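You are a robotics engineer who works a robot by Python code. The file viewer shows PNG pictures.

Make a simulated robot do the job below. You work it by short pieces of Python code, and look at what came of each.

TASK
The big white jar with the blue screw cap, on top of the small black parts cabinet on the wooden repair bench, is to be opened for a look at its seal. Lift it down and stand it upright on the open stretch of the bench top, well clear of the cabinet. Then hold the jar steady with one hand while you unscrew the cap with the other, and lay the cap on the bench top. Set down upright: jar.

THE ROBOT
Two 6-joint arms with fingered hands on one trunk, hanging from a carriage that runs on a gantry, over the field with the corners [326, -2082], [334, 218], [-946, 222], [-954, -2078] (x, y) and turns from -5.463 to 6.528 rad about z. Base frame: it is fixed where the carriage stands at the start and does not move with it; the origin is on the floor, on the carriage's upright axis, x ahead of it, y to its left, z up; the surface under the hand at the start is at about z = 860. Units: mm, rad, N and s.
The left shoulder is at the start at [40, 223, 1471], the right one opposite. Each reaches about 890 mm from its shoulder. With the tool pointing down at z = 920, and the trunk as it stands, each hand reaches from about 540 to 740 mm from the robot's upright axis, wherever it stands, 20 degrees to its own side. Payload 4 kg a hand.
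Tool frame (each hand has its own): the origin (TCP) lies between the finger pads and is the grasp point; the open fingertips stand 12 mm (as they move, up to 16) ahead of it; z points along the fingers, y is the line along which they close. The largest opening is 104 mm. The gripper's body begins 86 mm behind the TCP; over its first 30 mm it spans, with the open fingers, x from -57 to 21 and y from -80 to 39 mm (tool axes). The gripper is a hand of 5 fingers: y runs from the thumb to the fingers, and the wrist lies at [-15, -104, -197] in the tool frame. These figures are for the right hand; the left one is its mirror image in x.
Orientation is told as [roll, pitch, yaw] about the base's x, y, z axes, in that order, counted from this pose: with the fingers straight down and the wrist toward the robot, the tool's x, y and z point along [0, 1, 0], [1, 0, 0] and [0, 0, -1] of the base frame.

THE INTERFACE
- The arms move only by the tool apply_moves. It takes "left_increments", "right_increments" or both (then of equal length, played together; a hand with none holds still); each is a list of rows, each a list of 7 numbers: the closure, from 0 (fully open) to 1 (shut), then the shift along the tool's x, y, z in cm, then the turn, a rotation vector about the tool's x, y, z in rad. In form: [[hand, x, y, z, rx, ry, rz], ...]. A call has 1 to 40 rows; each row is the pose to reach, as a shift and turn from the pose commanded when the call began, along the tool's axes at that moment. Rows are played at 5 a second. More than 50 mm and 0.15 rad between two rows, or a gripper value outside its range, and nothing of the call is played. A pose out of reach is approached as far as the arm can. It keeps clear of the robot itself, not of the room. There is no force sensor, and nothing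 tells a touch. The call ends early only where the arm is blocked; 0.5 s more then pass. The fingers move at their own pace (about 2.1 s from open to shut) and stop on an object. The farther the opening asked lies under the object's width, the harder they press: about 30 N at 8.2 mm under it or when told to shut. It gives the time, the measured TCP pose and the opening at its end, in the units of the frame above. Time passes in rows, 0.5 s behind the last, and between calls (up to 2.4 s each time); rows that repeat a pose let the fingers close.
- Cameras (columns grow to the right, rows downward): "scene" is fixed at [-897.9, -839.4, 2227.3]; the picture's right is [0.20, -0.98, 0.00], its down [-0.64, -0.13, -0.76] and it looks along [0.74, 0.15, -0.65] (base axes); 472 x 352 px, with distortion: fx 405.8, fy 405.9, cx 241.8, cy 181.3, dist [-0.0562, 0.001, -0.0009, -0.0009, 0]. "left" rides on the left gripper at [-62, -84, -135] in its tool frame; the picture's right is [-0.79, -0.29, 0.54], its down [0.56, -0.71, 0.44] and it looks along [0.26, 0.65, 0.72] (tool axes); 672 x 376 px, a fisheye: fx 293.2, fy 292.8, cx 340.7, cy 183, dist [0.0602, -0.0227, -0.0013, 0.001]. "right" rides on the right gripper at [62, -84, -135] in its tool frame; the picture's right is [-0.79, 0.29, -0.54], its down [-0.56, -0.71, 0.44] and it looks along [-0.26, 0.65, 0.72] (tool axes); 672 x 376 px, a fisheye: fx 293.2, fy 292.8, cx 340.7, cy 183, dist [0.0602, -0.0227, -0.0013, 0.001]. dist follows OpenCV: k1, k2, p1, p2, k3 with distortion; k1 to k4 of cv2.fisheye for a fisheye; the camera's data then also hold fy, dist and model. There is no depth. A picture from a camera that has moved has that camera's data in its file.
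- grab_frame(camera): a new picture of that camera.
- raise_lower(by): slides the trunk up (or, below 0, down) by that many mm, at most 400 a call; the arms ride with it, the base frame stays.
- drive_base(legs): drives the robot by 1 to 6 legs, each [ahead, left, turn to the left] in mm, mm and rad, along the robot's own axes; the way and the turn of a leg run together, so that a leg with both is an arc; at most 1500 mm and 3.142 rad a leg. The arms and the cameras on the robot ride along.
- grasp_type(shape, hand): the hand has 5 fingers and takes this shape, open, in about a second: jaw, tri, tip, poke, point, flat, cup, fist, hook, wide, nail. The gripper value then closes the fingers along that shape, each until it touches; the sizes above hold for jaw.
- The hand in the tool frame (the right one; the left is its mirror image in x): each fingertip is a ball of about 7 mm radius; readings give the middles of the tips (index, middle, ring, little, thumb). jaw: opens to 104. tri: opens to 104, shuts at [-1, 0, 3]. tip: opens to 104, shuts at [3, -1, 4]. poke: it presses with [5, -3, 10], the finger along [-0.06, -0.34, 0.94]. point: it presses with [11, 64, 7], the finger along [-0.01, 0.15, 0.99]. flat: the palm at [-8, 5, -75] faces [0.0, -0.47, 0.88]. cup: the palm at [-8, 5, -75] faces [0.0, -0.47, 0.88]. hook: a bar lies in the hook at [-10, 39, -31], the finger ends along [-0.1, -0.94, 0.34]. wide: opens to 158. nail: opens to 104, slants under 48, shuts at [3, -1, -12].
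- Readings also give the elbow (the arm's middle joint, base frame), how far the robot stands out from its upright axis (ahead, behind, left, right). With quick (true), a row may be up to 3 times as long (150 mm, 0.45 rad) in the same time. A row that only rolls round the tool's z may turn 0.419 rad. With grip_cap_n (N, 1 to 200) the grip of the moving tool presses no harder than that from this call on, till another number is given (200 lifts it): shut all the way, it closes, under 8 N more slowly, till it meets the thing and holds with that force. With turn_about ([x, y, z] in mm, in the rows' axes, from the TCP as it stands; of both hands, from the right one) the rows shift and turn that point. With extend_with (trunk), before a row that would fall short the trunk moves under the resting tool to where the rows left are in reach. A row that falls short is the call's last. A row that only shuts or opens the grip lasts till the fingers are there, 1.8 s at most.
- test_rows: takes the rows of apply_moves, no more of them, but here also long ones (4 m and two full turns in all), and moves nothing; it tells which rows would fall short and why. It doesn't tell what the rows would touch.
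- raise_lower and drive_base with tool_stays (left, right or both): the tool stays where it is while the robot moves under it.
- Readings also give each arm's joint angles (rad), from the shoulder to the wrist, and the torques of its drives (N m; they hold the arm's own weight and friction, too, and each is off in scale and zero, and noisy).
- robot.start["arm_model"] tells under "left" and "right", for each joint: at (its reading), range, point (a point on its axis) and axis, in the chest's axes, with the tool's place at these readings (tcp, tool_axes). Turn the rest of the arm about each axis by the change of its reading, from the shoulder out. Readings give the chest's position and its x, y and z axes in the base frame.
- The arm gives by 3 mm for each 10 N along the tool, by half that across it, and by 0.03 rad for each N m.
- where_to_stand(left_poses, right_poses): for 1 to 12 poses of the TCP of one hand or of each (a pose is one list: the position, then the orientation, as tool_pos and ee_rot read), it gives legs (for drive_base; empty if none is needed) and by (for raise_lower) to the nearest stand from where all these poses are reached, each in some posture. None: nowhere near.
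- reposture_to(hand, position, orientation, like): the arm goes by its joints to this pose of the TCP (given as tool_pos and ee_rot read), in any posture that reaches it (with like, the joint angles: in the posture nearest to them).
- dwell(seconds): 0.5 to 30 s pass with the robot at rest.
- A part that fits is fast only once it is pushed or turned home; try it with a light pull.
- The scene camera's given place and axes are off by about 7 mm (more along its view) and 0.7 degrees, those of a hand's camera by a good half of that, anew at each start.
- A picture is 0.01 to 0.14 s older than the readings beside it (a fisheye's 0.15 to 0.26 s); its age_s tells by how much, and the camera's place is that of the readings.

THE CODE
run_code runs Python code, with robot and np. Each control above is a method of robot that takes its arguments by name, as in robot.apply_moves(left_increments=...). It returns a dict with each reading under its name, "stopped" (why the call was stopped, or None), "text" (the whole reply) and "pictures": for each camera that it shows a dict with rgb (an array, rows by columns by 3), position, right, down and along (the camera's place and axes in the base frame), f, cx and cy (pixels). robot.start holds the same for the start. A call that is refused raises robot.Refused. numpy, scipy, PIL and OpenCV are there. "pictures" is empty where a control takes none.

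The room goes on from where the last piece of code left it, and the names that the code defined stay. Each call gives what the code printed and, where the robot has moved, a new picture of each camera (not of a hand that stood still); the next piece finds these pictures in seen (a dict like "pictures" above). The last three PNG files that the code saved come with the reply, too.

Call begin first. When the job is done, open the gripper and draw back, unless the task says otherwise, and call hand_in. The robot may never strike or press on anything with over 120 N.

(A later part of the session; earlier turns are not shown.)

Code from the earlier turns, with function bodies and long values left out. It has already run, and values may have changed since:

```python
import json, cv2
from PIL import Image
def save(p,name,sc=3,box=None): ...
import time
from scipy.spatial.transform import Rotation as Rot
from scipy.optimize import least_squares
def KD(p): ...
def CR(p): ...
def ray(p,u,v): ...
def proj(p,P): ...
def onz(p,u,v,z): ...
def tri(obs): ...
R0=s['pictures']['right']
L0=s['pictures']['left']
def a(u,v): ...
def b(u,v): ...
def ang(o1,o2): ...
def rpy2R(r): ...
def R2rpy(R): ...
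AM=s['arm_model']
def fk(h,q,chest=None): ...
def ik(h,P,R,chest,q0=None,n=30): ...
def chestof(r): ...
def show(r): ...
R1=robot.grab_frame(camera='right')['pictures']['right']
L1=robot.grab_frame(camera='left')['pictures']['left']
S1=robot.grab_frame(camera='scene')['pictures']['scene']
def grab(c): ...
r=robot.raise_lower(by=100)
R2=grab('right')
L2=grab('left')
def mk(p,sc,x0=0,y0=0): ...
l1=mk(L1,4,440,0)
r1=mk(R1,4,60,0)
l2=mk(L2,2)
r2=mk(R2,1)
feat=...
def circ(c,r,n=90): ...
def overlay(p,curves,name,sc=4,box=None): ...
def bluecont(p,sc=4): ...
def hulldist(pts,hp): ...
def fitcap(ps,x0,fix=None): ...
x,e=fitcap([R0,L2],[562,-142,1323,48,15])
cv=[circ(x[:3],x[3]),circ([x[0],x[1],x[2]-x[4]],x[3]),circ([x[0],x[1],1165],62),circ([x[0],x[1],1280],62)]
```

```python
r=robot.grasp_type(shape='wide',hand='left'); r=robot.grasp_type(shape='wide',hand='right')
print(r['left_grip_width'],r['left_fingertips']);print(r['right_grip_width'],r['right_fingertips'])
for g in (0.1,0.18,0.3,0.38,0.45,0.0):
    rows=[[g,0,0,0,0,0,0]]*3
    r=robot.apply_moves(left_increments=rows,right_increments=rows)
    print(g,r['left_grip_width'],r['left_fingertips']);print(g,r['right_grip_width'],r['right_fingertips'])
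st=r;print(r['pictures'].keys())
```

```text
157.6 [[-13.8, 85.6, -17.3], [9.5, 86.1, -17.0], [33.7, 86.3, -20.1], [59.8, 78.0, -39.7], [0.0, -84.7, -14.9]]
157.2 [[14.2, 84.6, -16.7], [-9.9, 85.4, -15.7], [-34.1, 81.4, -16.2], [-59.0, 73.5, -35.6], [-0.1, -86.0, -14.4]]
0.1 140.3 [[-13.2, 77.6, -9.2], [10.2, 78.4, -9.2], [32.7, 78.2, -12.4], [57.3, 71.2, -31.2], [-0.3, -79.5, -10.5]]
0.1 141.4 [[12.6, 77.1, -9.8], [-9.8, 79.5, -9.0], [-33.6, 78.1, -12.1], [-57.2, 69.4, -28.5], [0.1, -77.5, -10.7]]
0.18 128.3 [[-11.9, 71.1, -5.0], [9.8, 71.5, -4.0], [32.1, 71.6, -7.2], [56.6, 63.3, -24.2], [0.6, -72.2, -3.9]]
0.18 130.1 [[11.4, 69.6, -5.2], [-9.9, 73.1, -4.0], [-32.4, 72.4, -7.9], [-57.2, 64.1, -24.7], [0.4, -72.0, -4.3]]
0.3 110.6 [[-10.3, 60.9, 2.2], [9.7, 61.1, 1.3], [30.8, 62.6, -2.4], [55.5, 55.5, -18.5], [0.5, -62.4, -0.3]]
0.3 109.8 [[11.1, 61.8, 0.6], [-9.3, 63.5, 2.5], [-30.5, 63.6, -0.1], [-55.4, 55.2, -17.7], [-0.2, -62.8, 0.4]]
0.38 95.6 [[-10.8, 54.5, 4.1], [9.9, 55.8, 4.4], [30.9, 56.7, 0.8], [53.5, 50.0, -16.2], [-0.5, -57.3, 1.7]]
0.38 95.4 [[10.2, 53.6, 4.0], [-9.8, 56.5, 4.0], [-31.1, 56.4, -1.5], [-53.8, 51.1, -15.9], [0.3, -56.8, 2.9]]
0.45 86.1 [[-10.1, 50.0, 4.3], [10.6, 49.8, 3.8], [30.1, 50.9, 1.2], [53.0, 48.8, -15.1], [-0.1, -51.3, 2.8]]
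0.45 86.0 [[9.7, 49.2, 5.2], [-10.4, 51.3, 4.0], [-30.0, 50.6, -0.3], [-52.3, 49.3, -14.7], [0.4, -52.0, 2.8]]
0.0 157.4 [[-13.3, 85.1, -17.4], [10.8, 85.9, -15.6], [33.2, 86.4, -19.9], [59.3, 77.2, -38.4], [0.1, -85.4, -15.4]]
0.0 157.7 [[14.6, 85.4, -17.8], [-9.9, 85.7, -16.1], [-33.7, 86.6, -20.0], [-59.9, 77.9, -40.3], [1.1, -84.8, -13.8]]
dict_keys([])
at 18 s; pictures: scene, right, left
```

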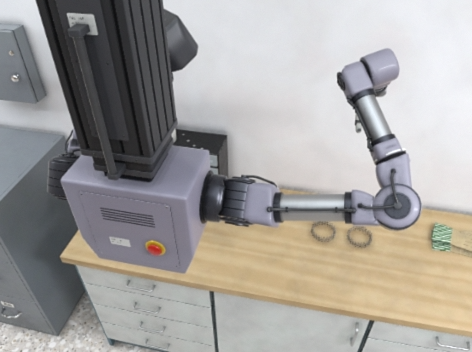

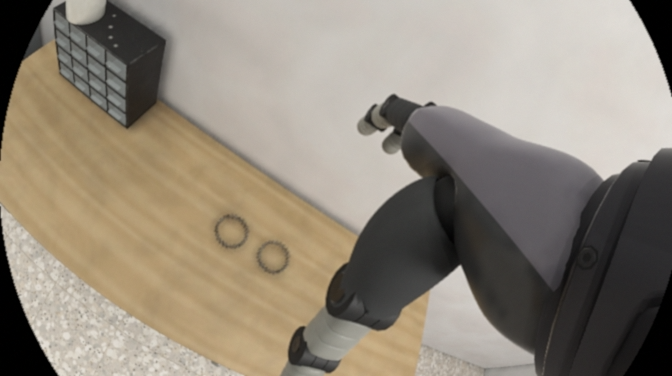

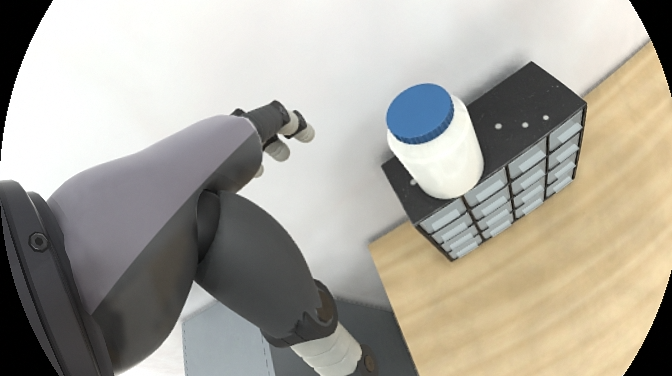

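```python
def sideR(psi,pitch=0):
    z=np.array([np.cos(psi)*np.cos(pitch),np.sin(psi)*np.cos(pitch),-np.sin(pitch)]);y=np.array([-np.sin(psi),np.cos(psi),0]);return np.c_[np.cross(y,z),y,z]
def downR(phi): return rpy2R([0,0,phi])
np.set_printoptions(precision=2)
def yawrange(X,Y,H,z=1020,verbose=False):
    ch=(np.array([0,0,H]),np.eye(3));P=np.array([X,Y,z]);res=[]
    for q in ik('right',P,downR(0.6),ch,n=10):
        lim=[]
        for sg in (-1,1):
            qq=q;ph=0.6
            while abs(ph)<5:
                q2,e=ik('right',P,downR(ph+sg*.15),ch,q0=qq)
                if e>1 or np.abs(q2-qq).max()>.5: break
                qq=q2;ph+=sg*.15
            lim.append(round(ph,2))
        res.append((lim,q))
    return res
t0=time.time()
for H in (1200,1300,1400):
  for X,Y in ((450,-100),(550,-100),(450,-220),(550,-220),(500,0)):
    print(H,X,Y,yawrange(X,Y,H))
print(time.time()-t0)
```

```text
1200 450 -100 []
1200 550 -100 [([0.45, 1.2], array([ 0.74,  0.02,  0.  ,  1.81, -2.74,  1.96,  2.8 ]))]
1200 450 -220 [([0.3, 0.75], array([-0.46,  2.42,  0.  ,  2.35,  0.47, -0.16,  1.58]))]
1200 550 -220 [([0.45, 1.2], array([ 0.73,  0.4 ,  0.  ,  1.73, -2.36,  1.85,  2.82]))]
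1200 500 0 []
1300 450 -100 [([0.6, 1.35], array([ 0.31,  0.03,  0.  ,  2.16, -2.74,  1.88,  2.78]))]
1300 550 -100 [([0.6, 1.65], array([ 0.52,  0.02,  0.  ,  1.78, -2.77,  1.74,  2.71])), ([0.6, 1.05], array([ 0.52, -0.4 ,  0.  ,  1.85, -0.05, -1.82, -0.53]))]
1300 450 -220 [([0.6, 1.5], array([ 0.29,  0.58,  0.  ,  2.06, -2.24,  1.62,  2.94])), ([-0.15, 1.2], array([ 0.28,  0.07,  0.  ,  2.32,  0.46, -1.99, -0.28]))]
1300 550 -220 [([0.3, 1.65], array([ 0.52,  0.39,  0.  ,  1.71, -2.4 ,  1.64,  2.72])), ([-1.5, 1.2], array([ 0.51,  0.04,  0.  ,  1.94,  0.4 , -1.86, -0.38]))]
1300 500 0 []
1400 450 -100 [([0.6, 1.8], array([ 0.11,  0.03,  0.  ,  2.02, -2.77,  1.57,  2.66]))]
1400 550 -100 [([0.6, 2.1], array([ 0.37,  0.02,  0.  ,  1.66, -2.77,  1.48,  2.61])), ([0.45, 1.65], array([ 0.36, -0.35,  0.  ,  1.74,  0.  , -1.56, -0.57]))]
1400 450 -220 [([0.45, 1.8], array([ 0.1 ,  0.51,  0.  ,  1.94, -2.34,  1.38,  2.76])), ([-0.3, 1.5], array([ 0.09,  0.05,  0.  ,  2.17,  0.39, -1.68, -0.43]))]
1400 550 -220 [([0.3, 1.95], array([ 0.36,  0.35,  0.  ,  1.59, -2.44,  1.4 ,  2.59])), ([-1.8, 1.65], array([ 0.35,  0.03,  0.  ,  1.81,  0.38, -1.6 , -0.48]))]
1400 500 0 []
19.561572313308716
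at 18 s; pictures: none, as the robot has not moved
```

```python
qL=np.array([0.3,-0.1,0,1.3,0,0,0])
for H in (1350,1450):
  for X,Y in ((550,-100),(550,-150),(620,-150),(550,-200),(620,-200)):
    ch=(np.array([0,0,H]),np.eye(3))
    for psi in (-0.9,-1.25,-1.6):
        sol=ik('left',np.array([X,Y,945.]),sideR(psi,.09),ch,n=6)
        print(H,X,Y,psi,[q.round(2).tolist() for q in sol])
    print('  R',[(l,q.round(2).tolist()) for l,q in yawrange(X,Y,H) if q[5]<0])
```

```text
1350 550 -100 -0.9 []
1350 550 -100 -1.25 [[0.07, -0.4, 0.0, 1.09, -1.42, 0.5, 2.42]]
1350 550 -100 -1.6 [[0.26, -0.24, 0.0, 0.9, -1.55, 0.83, 2.62], [0.22, -0.3, 0.0, 1.35, 1.18, -0.89, 0.02]]
  R [([0.6, 1.35], [0.43, -0.38, 0.0, 1.81, -0.03, -1.69, -0.55])]
1350 550 -150 -0.9 []
1350 550 -150 -1.25 []
1350 550 -150 -1.6 [[0.29, -0.33, 0.0, 0.81, -1.55, 0.76, 2.54], [0.25, -0.39, 0.0, 1.26, 1.13, -0.84, -0.04]]
  R [([0.15, 1.35], [0.43, -0.21, 0.0, 1.86, 0.14, -1.73, -0.5])]
1350 620 -150 -0.9 []
1350 620 -150 -1.25 []
1350 620 -150 -1.6 [[0.66, -0.31, 0.0, 0.25, -1.22, 0.77, 2.23], [0.56, -0.3, 0.0, 0.83, 1.38, -0.75, -0.21]]
  R [([-0.3, 2.1], [0.6, -0.16, 0.0, 1.56, 0.19, -1.6, -0.49])]
1350 550 -200 -0.9 []
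1350 550 -200 -1.25 []
1350 550 -200 -1.6 []
  R [([-0.6, 1.35], [0.42, -0.04, 0.0, 1.88, 0.31, -1.74, -0.45])]
1350 620 -200 -0.9 []
1350 620 -200 -1.25 []
1350 620 -200 -1.6 [[0.69, -0.35, 0.0, 0.55, 1.55, -0.67, -0.42], [0.86, -0.32, 0.0, 0.21, 1.83, -0.7, -0.7]]
  R [([-2.25, 2.1], [0.6, -0.03, 0.0, 1.58, 0.32, -1.62, -0.48])]
1450 550 -100 -0.9 [[0.14, -0.31, 0.0, 0.87, 2.73, -0.45, -1.58]]
1450 550 -100 -1.25 [[0.26, -0.36, 0.0, 0.56, -0.81, 0.64, 1.79], [0.2, -0.27, 0.0, 1.01, 1.78, -0.52, -0.64]]
1450 550 -100 -1.6 [[0.45, -0.18, 0.0, 0.67, 1.7, -0.85, -0.57], [0.73, -0.15, 0.0, 0.09, 1.99, -0.95, -0.95]]
  R [([0.45, 2.7], [0.31, -0.32, 0.0, 1.65, 0.04, -1.42, -0.58])]
1450 550 -150 -0.9 []
1450 550 -150 -1.25 [[0.27, -0.32, 0.0, 0.83, 1.96, -0.5, -0.88]]
1450 550 -150 -1.6 []
  R [([-0.15, 1.95], [0.31, -0.18, 0.0, 1.69, 0.17, -1.46, -0.56])]
1450 620 -150 -0.9 []
1450 620 -150 -1.25 []
1450 620 -150 -1.6 []
  R [([-1.65, 1.8], [0.51, -0.14, 0.0, 1.39, 0.21, -1.34, -0.56])]
1450 550 -200 -0.9 []
1450 550 -200 -1.25 []
1450 550 -200 -1.6 []
  R [([-2.1, 1.95], [0.3, -0.03, 0.0, 1.71, 0.32, -1.47, -0.54])]
1450 620 -200 -0.9 []
1450 620 -200 -1.25 []
1450 620 -200 -1.6 []
  R [([-1.8, 1.8], [0.51, -0.02, 0.0, 1.4, 0.33, -1.36, -0.57])]
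at 18 s; pictures: none, as the robot has not moved
```

```python
def margin(h,q):
    rg=np.array(AM[h]['range']);m=np.minimum(q-rg[:,0],rg[:,1]-q);m[2]=9;return m.min()
def yr(X,Y,H,z=1020,ph0=1.5):
    ch=(np.array([0,0,H]),np.eye(3));P=np.array([X,Y,z]);res=[]
    for q in ik('right',P,downR(ph0),ch,n=8):
        lim=[]
        for sg in (-1,1):
            qq=q;ph=ph0
            while abs(ph)<6:
                q2,e=ik('right',P,downR(ph+sg*.1),ch,q0=qq)
                if e>1 or np.abs(q2-qq).max()>.4 or margin('right',q2)<.04: break
                qq=q2;ph+=sg*.1
            lim.append(round(ph,2))
        res.append((lim,q.round(2).tolist()))
    return res
for H in (1380,1430,1480):
  for X,Y in ((480,-60),(550,-60),(480,-120),(550,-120),(600,-120),(560,-160)):
    ch=(np.array([0,0,H]),np.eye(3))
    print(H,X,Y,'R',yr(X,Y,H))
    for psi in (-1.3,-1.6):
        print('     L',psi,[q.round(2).tolist() for q in ik('left',np.array([X,Y,945.]),sideR(psi,.09),ch,n=8)])
```

```text
1380 480 -60 R [([0.8, 1.7], [0.43, -0.02, 0.0, 1.57, -2.49, 1.87, 1.89])]
     L -1.3 [[-0.11, -0.32, 0.0, 1.24, -1.41, 0.63, 2.44], [-0.15, -0.36, 0.0, 1.66, 1.17, -0.68, -0.06]]
     L -1.6 [[0.05, -0.19, 0.0, 1.1, -1.52, 0.9, 2.61], [0.01, -0.23, 0.0, 1.54, 1.27, -0.95, -0.02]]
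1380 550 -60 R [([0.7, 2.0], [0.62, -0.02, 0.0, 1.25, -2.5, 1.76, 1.81]), ([1.0, 1.6], [0.61, -0.27, 0.0, 1.48, 0.44, -1.92, -1.17])]
     L -1.3 [[0.11, -0.29, 0.0, 1.01, -1.31, 0.59, 2.39], [0.07, -0.3, 0.0, 1.45, 1.21, -0.61, -0.04]]
     L -1.6 [[0.28, -0.17, 0.0, 0.8, -1.43, 0.88, 2.52], [0.24, -0.18, 0.0, 1.27, 1.35, -0.9, -0.07]]
1380 480 -120 R [([0.5, 1.7], [0.43, 0.14, 0.0, 1.56, -2.33, 1.86, 1.89])]
     L -1.3 []
     L -1.6 [[0.07, -0.3, 0.0, 1.03, -1.57, 0.84, 2.54], [0.03, -0.36, 0.0, 1.47, 1.17, -0.91, -0.08]]
1380 550 -120 R [([0.5, 1.9], [0.62, 0.11, 0.0, 1.25, -2.38, 1.79, 1.78]), ([0.5, 1.5], [0.6, -0.12, 0.0, 1.53, 0.59, -1.96, -1.16])]
     L -1.3 [[0.14, -0.4, 0.0, 0.91, -1.26, 0.54, 2.23]]
     L -1.6 [[0.32, -0.27, 0.0, 0.71, -1.43, 0.81, 2.43], [0.27, -0.3, 0.0, 1.18, 1.28, -0.84, -0.13]]
1380 600 -120 R [([0.5, 2.2], [0.78, 0.1, 0.0, 0.96, -2.42, 1.7, 1.69]), ([0.2, 1.9], [0.75, -0.1, 0.0, 1.25, 0.59, -1.85, -1.22])]
     L -1.3 [[0.33, -0.37, 0.0, 0.67, -1.08, 0.53, 2.1], [0.28, -0.36, 0.0, 1.13, 1.32, -0.5, -0.2]]
     L -1.6 [[0.58, -0.26, 0.0, 0.31, -1.22, 0.82, 2.22], [0.49, -0.25, 0.0, 0.87, 1.45, -0.79, -0.26]]
1380 560 -160 R [([0.4, 1.9], [0.65, 0.19, 0.0, 1.17, -2.32, 1.78, 1.73]), ([-0.0, 1.5], [0.63, -0.01, 0.0, 1.48, 0.69, -1.95, -1.17])]
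     L -1.3 []
     L -1.6 [[0.4, -0.34, 0.0, 0.55, -1.36, 0.76, 2.3], [0.34, -0.35, 0.0, 1.04, 1.29, -0.78, -0.2]]
1430 480 -60 R [([0.8, 1.9], [0.37, -0.02, 0.0, 1.49, -2.5, 1.76, 1.81]), ([1.3, 1.5], [0.36, -0.32, 0.0, 1.7, 0.36, -1.93, -1.25])]
     L -1.3 [[-0.04, -0.3, 0.0, 1.01, -1.17, 0.66, 2.18], [-0.09, -0.27, 0.0, 1.45, 1.44, -0.63, -0.29]]
     L -1.6 [[0.12, -0.18, 0.0, 0.85, -1.36, 0.91, 2.38], [0.07, -0.18, 0.0, 1.31, 1.44, -0.91, -0.23]]
1430 550 -60 R [([0.7, 2.6], [0.58, -0.02, 0.0, 1.15, -2.51, 1.66, 1.73]), ([0.9, 2.0], [0.56, -0.25, 0.0, 1.38, 0.43, -1.81, -1.24])]
     L -1.3 [[0.19, -0.28, 0.0, 0.75, -1.05, 0.65, 2.1], [0.14, -0.23, 0.0, 1.21, 1.54, -0.58, -0.34]]
     L -1.6 [[0.4, -0.17, 0.0, 0.45, -1.23, 0.92, 2.23], [0.33, -0.14, 0.0, 0.97, 1.56, -0.88, -0.34]]
1430 480 -120 R [([0.5, 1.9], [0.37, 0.13, 0.0, 1.48, -2.36, 1.76, 1.79]), ([0.6, 1.5], [0.36, -0.14, 0.0, 1.75, 0.55, -1.96, -1.2])]
     L -1.3 [[-0.06, -0.39, 0.0, 1.36, 1.42, -0.59, -0.4]]
     L -1.6 [[0.15, -0.29, 0.0, 0.76, -1.38, 0.85, 2.29], [0.1, -0.29, 0.0, 1.23, 1.37, -0.86, -0.29]]
1430 550 -120 R [([0.5, 2.3], [0.58, 0.11, 0.0, 1.15, -2.4, 1.68, 1.69]), ([0.4, 1.8], [0.56, -0.11, 0.0, 1.43, 0.57, -1.85, -1.25])]
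     L -1.3 [[0.25, -0.38, 0.0, 0.63, -0.95, 0.61, 1.91], [0.19, -0.32, 0.0, 1.09, 1.57, -0.53, -0.47]]
     L -1.6 [[0.48, -0.27, 0.0, 0.28, -1.15, 0.87, 2.07], [0.38, -0.23, 0.0, 0.85, 1.55, -0.81, -0.43]]
1430 600 -120 R [([0.5, 2.0], [0.75, 0.09, 0.0, 0.84, -2.43, 1.59, 1.6]), ([0.1, 2.1], [0.73, -0.09, 0.0, 1.13, 0.58, -1.74, -1.31])]
     L -1.3 [[0.58, -0.36, 0.0, 0.13, -0.64, 0.72, 1.67], [0.42, -0.26, 0.0, 0.74, 1.87, -0.53, -0.71]]
     L -1.6 []
1430 560 -160 R [([0.4, 2.6], [0.61, 0.18, 0.0, 1.08, -2.34, 1.68, 1.64]), ([-0.1, 1.8], [0.59, -0.02, 0.0, 1.38, 0.66, -1.84, -1.27])]
     L -1.3 [[0.28, -0.36, 0.0, 0.91, 1.73, -0.49, -0.66]]
     L -1.6 [[0.55, -0.27, 0.0, 0.53, 1.72, -0.77, -0.65], [0.69, -0.25, 0.0, 0.24, 1.91, -0.81, -0.87]]
1480 480 -60 R [([0.7, 2.2], [0.34, -0.02, 0.0, 1.37, -2.51, 1.64, 1.72]), ([1.1, 1.8], [0.33, -0.29, 0.0, 1.59, 0.37, -1.8, -1.31])]
     L -1.3 [[0.07, -0.28, 0.0, 0.72, -0.94, 0.74, 1.92], [0.02, -0.2, 0.0, 1.17, 1.79, -0.63, -0.62]]
     L -1.6 [[0.26, -0.18, 0.0, 0.47, -1.17, 0.97, 2.09], [0.19, -0.13, 0.0, 0.98, 1.66, -0.9, -0.5]]
1480 550 -60 R [([0.7, 2.3], [0.56, -0.01, 0.0, 1.02, -2.51, 1.54, 1.64]), ([0.8, 2.4], [0.54, -0.23, 0.0, 1.26, 0.44, -1.68, -1.31])]
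     L -1.3 [[0.39, -0.26, 0.0, 0.28, -0.74, 0.81, 1.76], [0.29, -0.15, 0.0, 0.79, 1.99, -0.65, -0.79]]
     L -1.6 []
1480 480 -120 R [([0.5, 2.1], [0.34, 0.12, 0.0, 1.37, -2.38, 1.65, 1.69]), ([0.5, 1.7], [0.32, -0.13, 0.0, 1.64, 0.54, -1.84, -1.29])]
     L -1.3 [[0.13, -0.38, 0.0, 0.59, -0.86, 0.72, 1.75], [0.07, -0.29, 0.0, 1.04, 1.83, -0.6, -0.76]]
     L -1.6 [[0.33, -0.27, 0.0, 0.32, -1.11, 0.92, 1.95], [0.24, -0.23, 0.0, 0.87, 1.65, -0.85, -0.59]]
1480 550 -120 R [([0.5, 2.4], [0.56, 0.1, 0.0, 1.03, -2.41, 1.57, 1.59]), ([0.3, 2.5], [0.53, -0.1, 0.0, 1.3, 0.56, -1.73, -1.33])]
     L -1.3 [[0.49, -0.21, 0.0, 0.36, 2.28, -0.72, -1.17]]
     L -1.6 []
1480 600 -120 R [([0.5, 1.8], [0.76, 0.09, 0.0, 0.67, -2.43, 1.46, 1.49]), ([-0.0, 1.9], [0.73, -0.09, 0.0, 0.97, 0.57, -1.6, -1.4])]
     L -1.3 []
     L -1.6 []
1480 560 -160 R [([0.4, 2.3], [0.6, 0.17, 0.0, 0.95, -2.36, 1.57, 1.54]), ([-0.2, 2.4], [0.57, -0.02, 0.0, 1.25, 0.64, -1.73, -1.36])]
     L -1.3 []
     L -1.6 []
at 18 s; pictures: none, as the robot has not moved
```

```python
ch=(np.array([0,0,1600.]),np.eye(3))
qf=np.array([0.28,-0.28,0,0.97,1.56,-0.67,-0.45])
for X,Y in ((600,40),(600,-20),(560,0),(620,100)):
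  for psi in (-0.8,-0.9):
    R=sideR(psi,.07);P=np.array([X,Y,1243.])
    print(X,Y,psi,[q.round(2).tolist() for q in ik('left',P,R,ch,n=10)],'pre',[q.round(2).tolist() for q in ik('left',P-130*R[:,2],R,ch,n=10)])
```

```text
600 40 -0.8 [[0.03, -0.38, 0.0, 1.37, -1.03, 0.13, 2.16]] pre [[-0.24, -0.13, 0.0, 1.69, -1.32, 0.18, 2.7], [-0.26, -0.27, 0.0, 2.02, 0.6, -0.36, 0.68]]
600 40 -0.9 [[0.05, -0.29, 0.0, 1.34, -1.31, 0.22, 2.52], [0.03, -0.38, 0.0, 1.68, 0.63, -0.35, 0.53]] pre [[-0.19, -0.02, 0.0, 1.65, -1.36, 0.26, 2.85], [-0.21, -0.13, 0.0, 2.0, 0.73, -0.41, 0.69]]
600 -20 -0.8 [] pre [[-0.25, -0.33, 0.0, 1.66, -1.36, 0.21, 2.54]]
600 -20 -0.9 [] pre [[-0.19, -0.19, 0.0, 1.63, -1.48, 0.28, 2.79], [-0.21, -0.35, 0.0, 1.99, 0.7, -0.46, 0.51]]
560 0 -0.8 [] pre [[-0.37, -0.3, 0.0, 1.76, -1.33, 0.24, 2.55]]
560 0 -0.9 [] pre [[-0.31, -0.16, 0.0, 1.73, -1.42, 0.29, 2.77], [-0.33, -0.3, 0.0, 2.1, 0.78, -0.46, 0.49]]
620 100 -0.8 [[0.08, -0.21, 0.0, 1.34, -1.1, 0.14, 2.4], [0.07, -0.29, 0.0, 1.64, 0.46, -0.25, 0.79]] pre [[-0.18, 0.05, 0.0, 1.64, -1.17, 0.16, 2.74], [-0.2, -0.05, 0.0, 1.96, 0.57, -0.3, 0.93]]
620 100 -0.9 [[0.1, -0.13, 0.0, 1.31, -1.28, 0.24, 2.65], [0.08, -0.21, 0.0, 1.66, 0.68, -0.35, 0.65]] pre [[-0.13, 0.14, 0.0, 1.58, -1.18, 0.26, 2.83], [-0.16, 0.08, 0.0, 1.94, 0.79, -0.34, 0.83]]
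at 18 s; pictures: none, as the robot has not moved
```

```python
np.set_printoptions(precision=2)
def pose(h,r=None):
    r=r or st;return np.array(r[h+'_tool_pos']),rpy2R(r[h+'_ee_rot'])
def base(r=None): return np.array((r or st)['robot x, y, heading'])
r=robot.drive_base(legs=[[-150,0,0]]);r=robot.raise_lower(by=30); st=r; show(r)
Rg=sideR(-0.9,.07)
c=np.array(st['chest position'])
Ppre=np.array([c[0]+620,c[1]+100,1243])-130*Rg[:,2]
print(Ppre,R2rpy(Rg))
r=robot.reposture_to(hand='left',position=Ppre.tolist(),orientation=R2rpy(Rg).tolist(),like=[-0.16,0.08,0.0,1.94,0.79,-0.34,0.83]); st=r; show(r); print(r['left_joint angles'],r['left_elbow']); print(pose('left')[1],Rg)
```

```text
stopped None; t 20.8; left_tool_pos [195.4, -37.9, 1520.4]; left_ee_rot [0.0, 0.0, 0.001]; left_grip_width 157.4; right_tool_pos [-20.7, -946.6, 1662.0]; right_ee_rot [0.0, 0.001, 0.002]; right_grip_width 157.7; robot x, y, heading [-399.0, -467.2, 0.003]; chest position [-397.0, -463.7, 1601.0]; 
[ 142.39 -262.12 1252.09] [-1.5   0.    0.67]
stopped None; t 23.5; left_tool_pos [142.6, -261.9, 1252.4]; left_ee_rot [-1.5, 0.002, 0.67]; left_grip_width 157.4; right_tool_pos [-20.5, -946.6, 1662.2]; right_ee_rot [0.0, 0.001, 0.002]; right_grip_width 157.7; robot x, y, heading [-398.9, -467.2, 0.003]; chest position [-397.0, -463.7, 1601.1]; 
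[-0.155, 0.08, 0.0, 1.934, 0.803, -0.346, 0.826] [-380.4, -211.2, 1255.1]
[[-0.05  0.78  0.62]
 [ 0.05  0.62 -0.78]
 [-1.   -0.   -0.07]] [[-0.04  0.78  0.62]
 [ 0.05  0.62 -0.78]
 [-1.    0.   -0.07]]
at 24 s; pictures: scene, right, left
```

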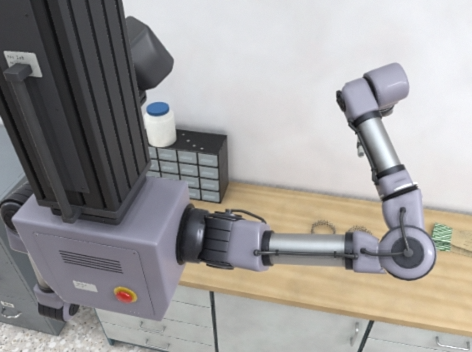

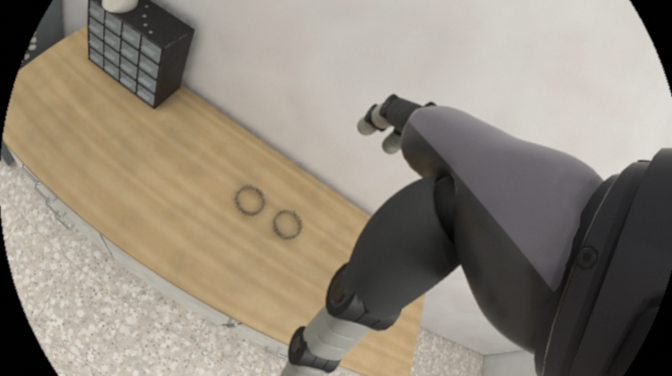

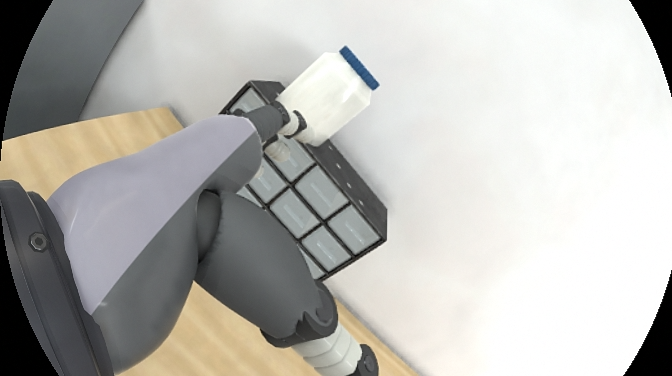

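```python
L3=grab('left')
x,e=fitcap([R0,L2,L3],[562,-142,1323,48,15]);print(x,e)
def jarcurves(x,zb=None):
    zb=x[2]-167 if zb is None else zb
    return [circ(x[:3],x[3]),circ([x[0],x[1],x[2]-x[4]],x[3]),circ([x[0],x[1],zb+3],65),circ([x[0],x[1],zb+128],65)]
overlay(L3,jarcurves(x),'a.png',6,(250,30,410,180))
c=np.array(st['chest position'])
r=robot.drive_base(legs=[[-57-c[0]-100,-241-c[1],0]]); st=r; show(r)
# right hand as an observer
c=np.array(st['chest position'])
Pr=np.array([c[0]+430,c[1]-250,1500]);print(ik('right',Pr,downR(1.0),chestof(st),n=8))
```

```text
[ 566.15 -140.44 1321.92   49.37   15.19] 0.9648542460249665
stopped None; t 25.8; left_tool_pos [381.8, -41.0, 1252.0]; left_ee_rot [-1.501, 0.002, 0.667]; left_grip_width 157.4; right_tool_pos [220.5, -726.4, 1662.0]; right_ee_rot [0.0, 0.001, 0.0]; right_grip_width 157.7; robot x, y, heading [-151.6, -240.9, 0.001]; chest position [-156.4, -241.2, 1601.6]; 
[array([ 0.78,  0.67,  0.  ,  1.9 , -1.78,  2.  ,  2.8 ])]
at 26 s; pictures: scene, right, left, a.png
```

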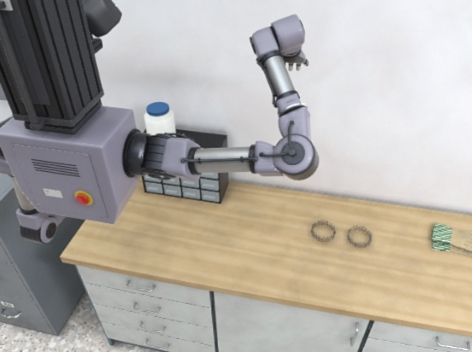

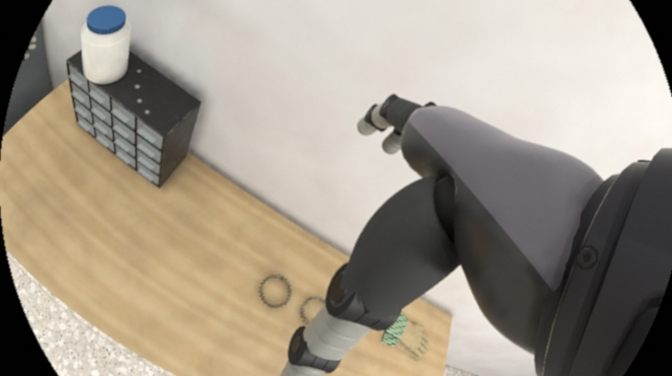

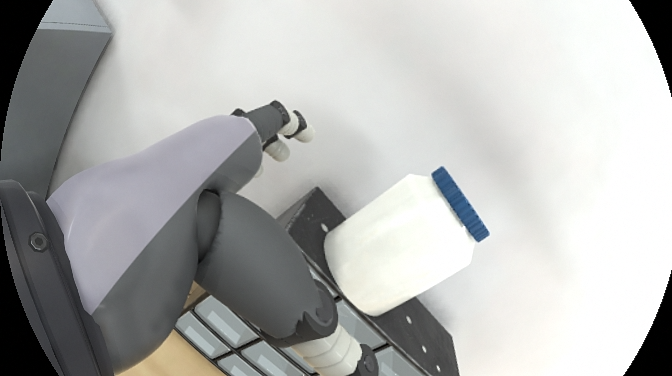

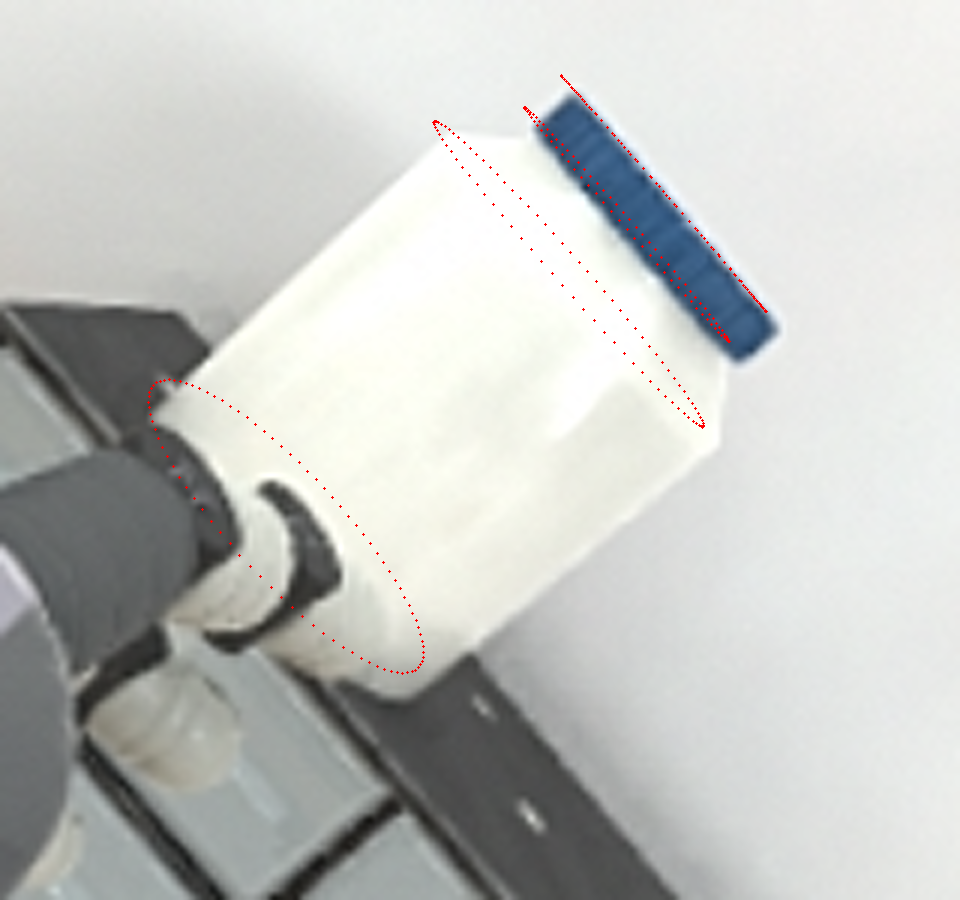

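```python
L4=grab('left');R4=grab('right')
save(L3,'a.png',5,(200,40,410,300));save(L4,'b.png',4,(260,150,510,376));save(R4,'c.png',5,(50,0,230,200))
```

```text
at 26 s; pictures: a.png, b.png, c.png
```

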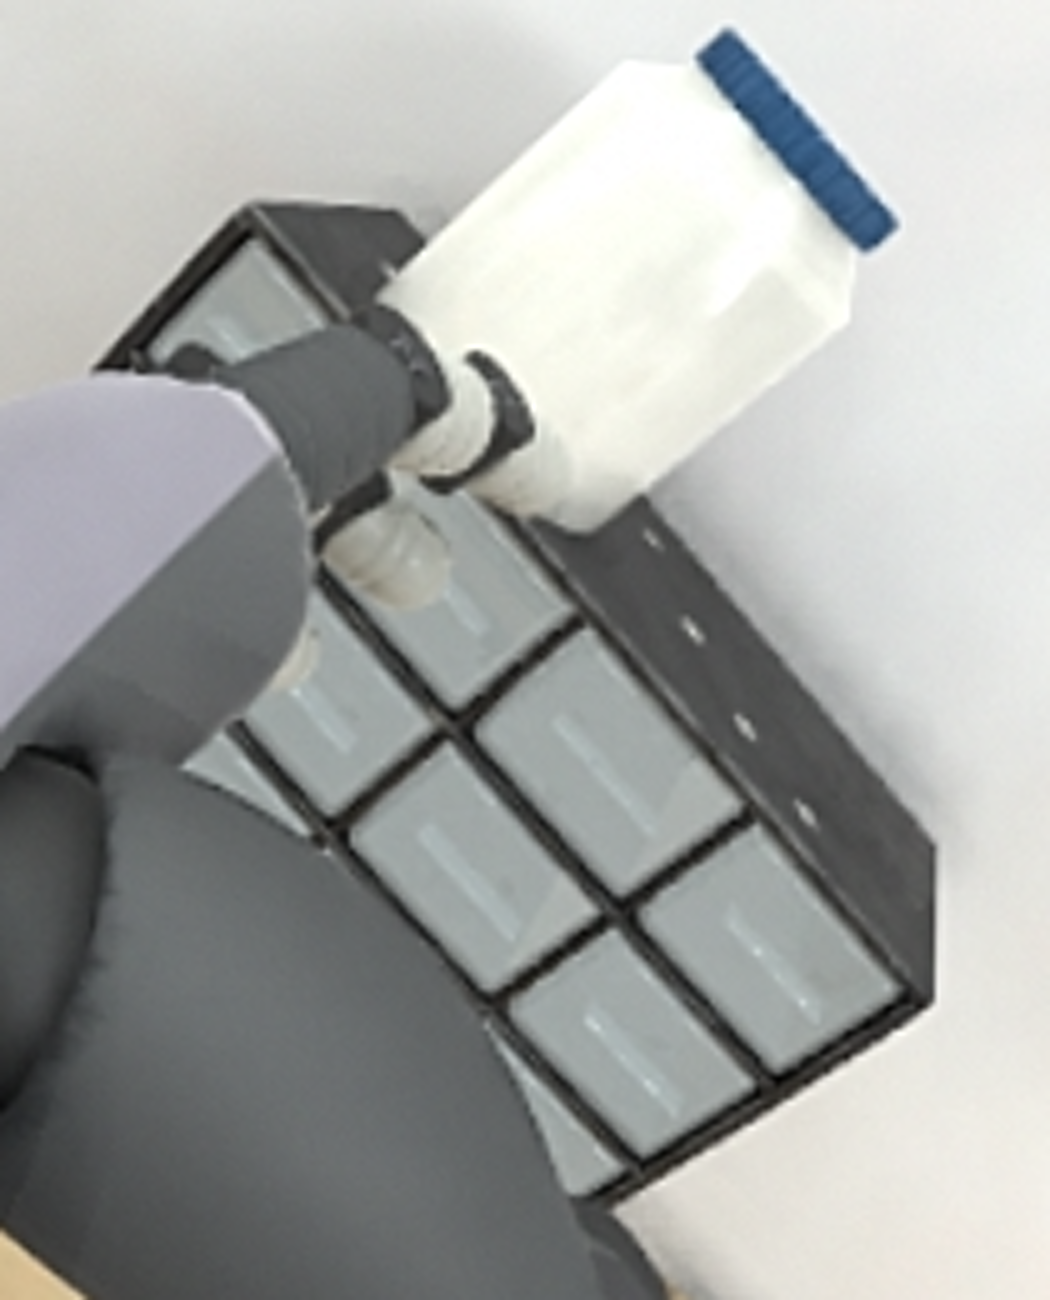

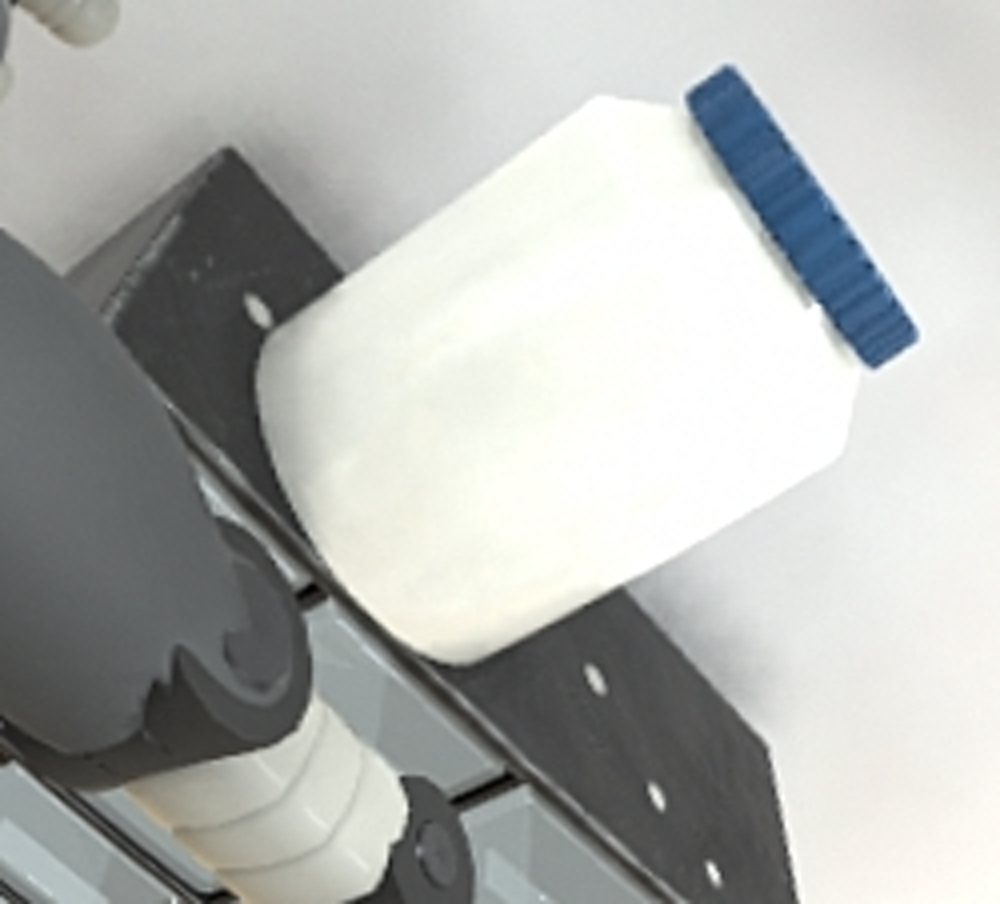

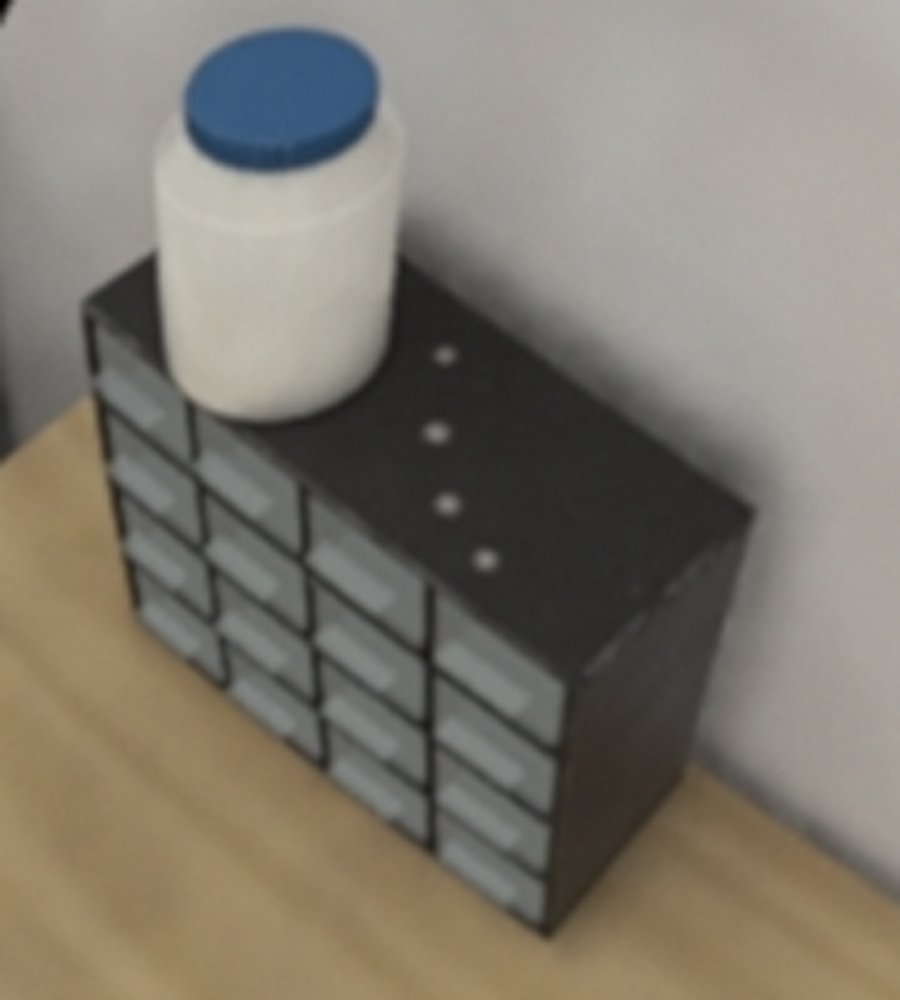

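```python
l3=mk(L3,5,200,40);l4=mk(L4,4,260,150);r4=mk(R4,5,50,0)
feat=dict(
 tfl=[b(115,397),l1(594,404),r1(162,138),l2(829,449),l3(250,203),r4(84,302)],
 tbr=[b(884,628),r1(781,343),l2(1062,122),l3(936,846),l4(769,746),r4(755,511)],
 tfr=[l2(1174,205),l3(933,1003)],
 tbl=[l1(320,206),l2(762,330),l3(397,209),l4(229,146)],
 bfl=[b(191,680),l1(533,757),r1(172,437),l2(903,523),r4(135,618)],
 bfr=[b(645,995),r1(558,719),l2(1149,358),r4(549,939)],
 d0=[l1(514,241),l4(257,311)],
 d1=[b(532,455),r1(500,196),l3(653,539),r4(445,355)],
 d2=[b(536,554),r1(499,260),l2(996,252),l3(694,630),l4(595,680),r4(436,433)],
 d3=[b(562,645),r1(516,321),l2(1050,249),l3(745,725),l4(656,796),r4(447,504)],
 d4=[b(615,713),r1(555,370),l2(1091,234),l3(807,813),l4(713,872),r4(485,559)])
lefts=[L0,L1,L2,L3,L4]
def ishand(p): return 'left' if any(p is q for q in lefts) else 'right'
def corr(p,d):
    q=dict(p);C=CR(p);q['position']=p['position']+C.T@d[:3];C2=(C.T@Rot.from_rotvec(d[3:]/1000).as_matrix()).T
    q['right'],q['down'],q['along']=C2;return q
names=list(feat);X0=np.concatenate([tri(feat[k])[0] for k in names])
capv=[R0,L2,L3,L4,R4];capc=[bluecont(p)[::20] for p in capv]
def fba(v):
    d={'left':v[:6],'right':v[6:12]};x=v[12:17];X=v[17:].reshape(-1,3);res=[v[:3]/2.5,v[3:6]/5,v[6:9]/2.5,v[9:12]/5]
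    for k,P in zip(names,X):
        for p,u,w in feat[k]: res.append((proj(corr(p,d[ishand(p)]),P)[0]-[u,w])/.6)
    for p,c in zip(capv,capc): res.append(hulldist(c,proj(corr(p,d[ishand(p)]),np.r_[circ(x[:3],x[3]),circ([x[0],x[1],x[2]-x[4]],x[3])]))/1.2)
    zt=[X[names.index(k)][2] for k in ('tfl','tbr','tfr','tbl','d0','d1','d2','d3','d4')];res.append((np.array(zt)-np.mean(zt))/.7)
    return np.concatenate(res)
v0=np.r_[np.zeros(12),x,X0]
rr=least_squares(lambda d:fba(v0+d-1000),np.full(len(v0),1000.),diff_step=1e-4,loss='soft_l1');v=v0+rr.x-1000
print(v[:6],v[6:12],v[12:17],np.sqrt(np.mean(rr.fun**2)))
for k,P in zip(names,v[17:].reshape(-1,3)): print(k,P)
CAL={'left':v[:6],'right':v[6:12]};JAR=v[12:17].copy()
def cg(h): return corr(grab(h),CAL[h])
zt=v[17:].reshape(-1,3)[8,2]
overlay(corr(L4,CAL['left']),jarcurves(JAR,zt),'a.png',5,(300,150,510,340));overlay(corr(L2,CAL['left']),jarcurves(JAR,zt),'b.png',6,(360,60,510,220))
```

```text
[ 3.09 -3.71  1.79  3.5   3.62 -4.62] [ 5.35  0.13 -1.47 -5.02  1.26 -0.69] [ 563.41 -146.5  1327.84   47.96   16.12] 0.589864298888796
tfl [ 501.41  -37.69 1159.  ]
tbr [ 656.56 -431.89 1160.38]
tfr [ 499.95 -431.92 1160.08]
tbl [ 656.92  -36.44 1160.15]
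bfl [499.34 -38.12 864.04]
bfr [ 501.05 -432.41  866.33]
d0 [ 578.49  -75.94 1160.53]
d1 [ 618.6  -230.13 1160.39]
d2 [ 573.51 -268.49 1160.58]
d3 [ 542.14 -307.92 1160.47]
d4 [ 529.17 -347.95 1160.52]
at 26 s; pictures: a.png, b.png
```

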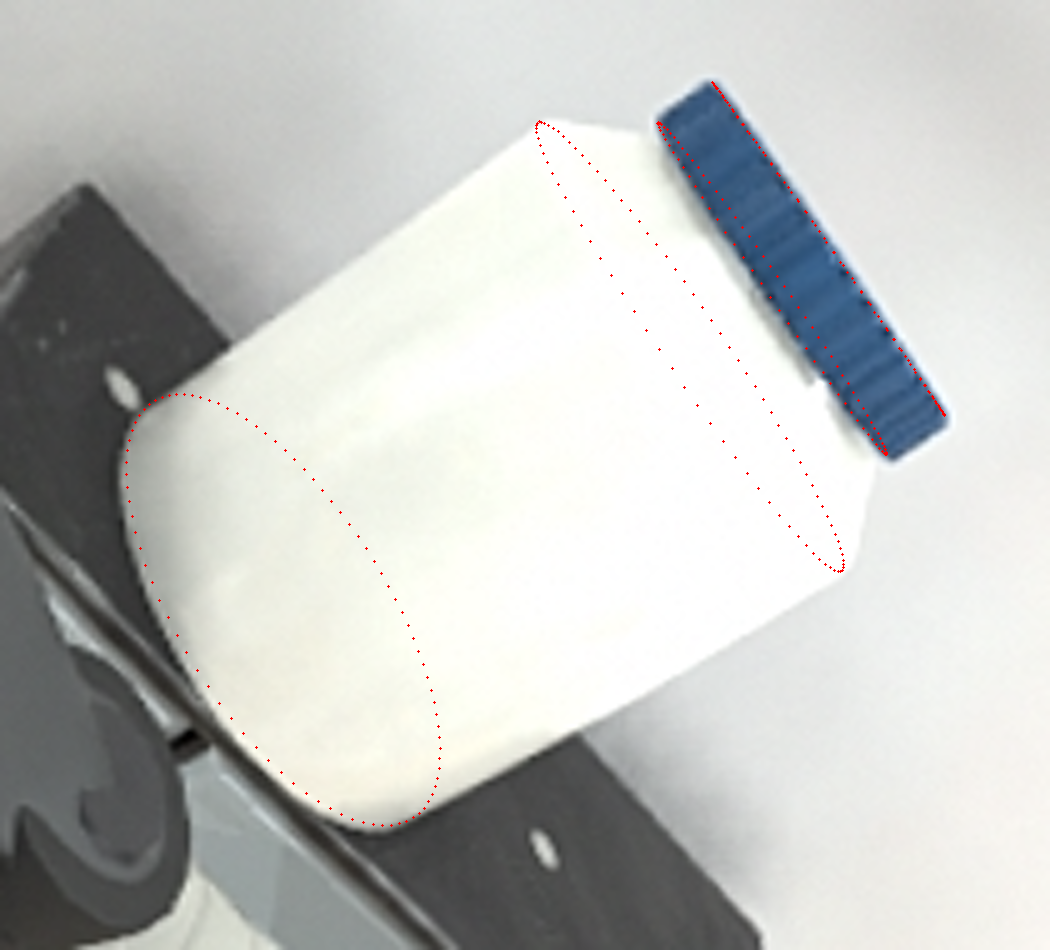

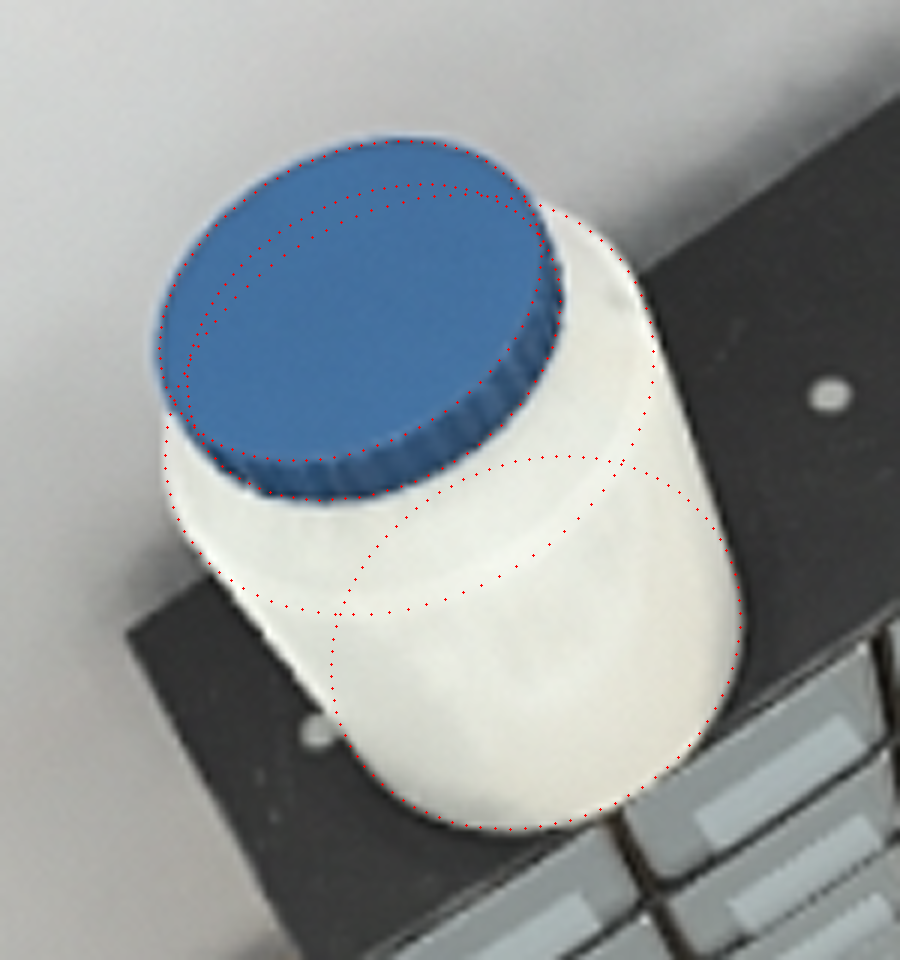

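```python
GR={'left':0.,'right':0.}
def rows_to(h,P,R,g=None,step=25,astep=.08,nmin=1,cur=None):
    P0,R0_=cur or pose(h);g=GR[h] if g is None else g
    d=R0_.T@(np.array(P)-P0);rv=Rot.from_matrix(R0_.T@R).as_rotvec()
    n=max(nmin,int(np.ceil(np.linalg.norm(d)/step)),int(np.ceil(np.linalg.norm(rv)/astep)))
    return [[g,*(d*k/n/10),*(rv*k/n)] for k in range(1,n+1)]
def go(h,P,R=None,g=None,step=25,astep=.08,hold=1,**kw):
    global st
    R=pose(h)[1] if R is None else R
    rows=rows_to(h,P,R,g,step,astep);rows+= [rows[-1]]*hold
    rows=[[float(v) for v in w] for w in rows]
    if g is not None: GR[h]=g
    st=robot.apply_moves(**{h+'_increments':rows},**kw)
    p,r_=pose(h)
    print(h,'stopped',st['stopped'],'at',p,'err',p-P,'ang',round(float(np.linalg.norm(Rot.from_matrix(r_@R.T).as_rotvec())),3),'w',st[h+'_grip_width'],'q',st[h+'_joint angles'])
    return st
st=robot.drive_base(legs=[[100,-5,0]]); show(st)
Pg=np.array([JAR[0],JAR[1],1160+83.])
go('left',Pg-100*Rg[:,2],Rg)
c=np.array(st['chest position'])
Pr=np.array([c[0]+480,c[1]-260,1480]);Rr=downR(0.1)
print(ik('right',Pr,Rr,chestof(st),q0=st['right_joint angles']))
print(robot.test_rows(right_increments=rows_to('right',Pr,Rr))['text'])
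```

```text
stopped None; t 27.1; left_tool_pos [482.7, -45.3, 1251.2]; left_ee_rot [-1.501, 0.002, 0.667]; left_grip_width 157.4; right_tool_pos [319.1, -731.9, 1662.4]; right_ee_rot [0.0, 0.001, 0.0]; right_grip_width 157.7; robot x, y, heading [-50.8, -248.4, 0.003]; chest position [-56.1, -246.3, 1599.9]; 
left stopped None at [ 502.3  -70.2 1251.6] err [ 0.9  -1.84  1.61] ang 0.004 w 157.4 q [-0.099, -0.002, 0.0, 1.888, 0.761, -0.374, 0.785]
(array([ 0.57,  0.5 ,  0.  ,  2.4 ,  0.81, -2.01,  0.49]), np.float64(44.64799245988358))
every row is in reach
right fingertips at the last pose, as now bent (base frame): [[508.0, -483.0, 1497.0], [511.0, -507.0, 1496.0], [513.0, -530.0, 1500.0], [508.0, -557.0, 1520.0], [340.0, -513.0, 1494.0]]
at 28 s; pictures: scene, right, left
```

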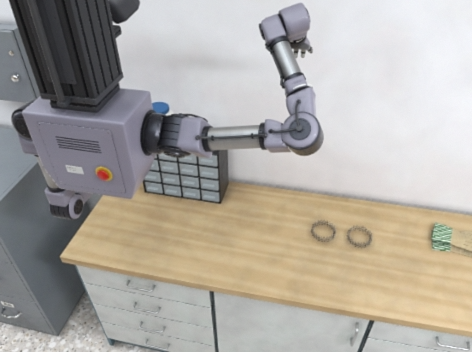

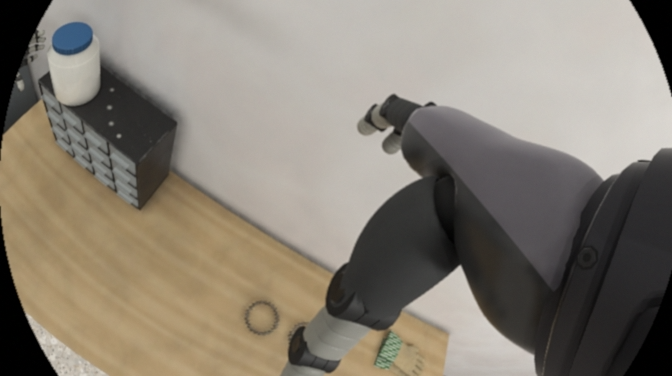

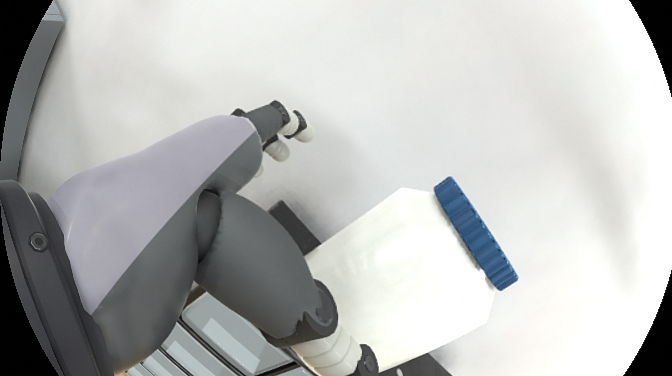

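```python
Pr=np.array([c[0]+490,c[1]-290,1370]);Rr=downR(0.55)
q,e=ik('right',Pr,Rr,chestof(st),q0=st['right_joint angles']);print(q,e)
if e<1: go('right',Pr,Rr,step=35)
L5=cg('left');R5=cg('right')
x,e=fitcap([L5,R5],JAR);print(x,e)
x1,e=fitcap([L5],JAR,fix=[3,4]);print(x1,e)
P,R=pose('left');print('jar in tool',R.T@(np.r_[x[:2],1243]-P),R.T@(np.r_[x1[:2],1243]-P))
def tipsw(h):
    P,R=pose(h);return np.array(st[h+'_fingertips'])@R.T+P
overlay(L5,jarcurves(x,1160)+[tipsw('left')],'a.png',2);overlay(R5,jarcurves(x,1160)+[tipsw('left')],'b.png',3,(0,0,400,376))
```

```text
[ 0.42  0.45  0.    2.21  0.81 -1.89 -0.05] 2.4181153967478964e-13
right stopped None at [ 323.6 -724.1 1654.3] err [-110.6 -187.8  284.3] ang 0.533 w 157.7 q [0.836, 1.569, 0.0, 2.089, 1.674, -1.731, 0.515]
[ 562.99 -143.22 1327.77   48.37   16.84] 0.5715725788557962
[ 559.02 -140.65 1327.61   47.96   16.12] 0.4255309372527503
jar in tool [ 2.25  2.39 95.33] [ 2.57  0.86 90.86]
at 29 s; pictures: scene, right, a.png, b.png
```

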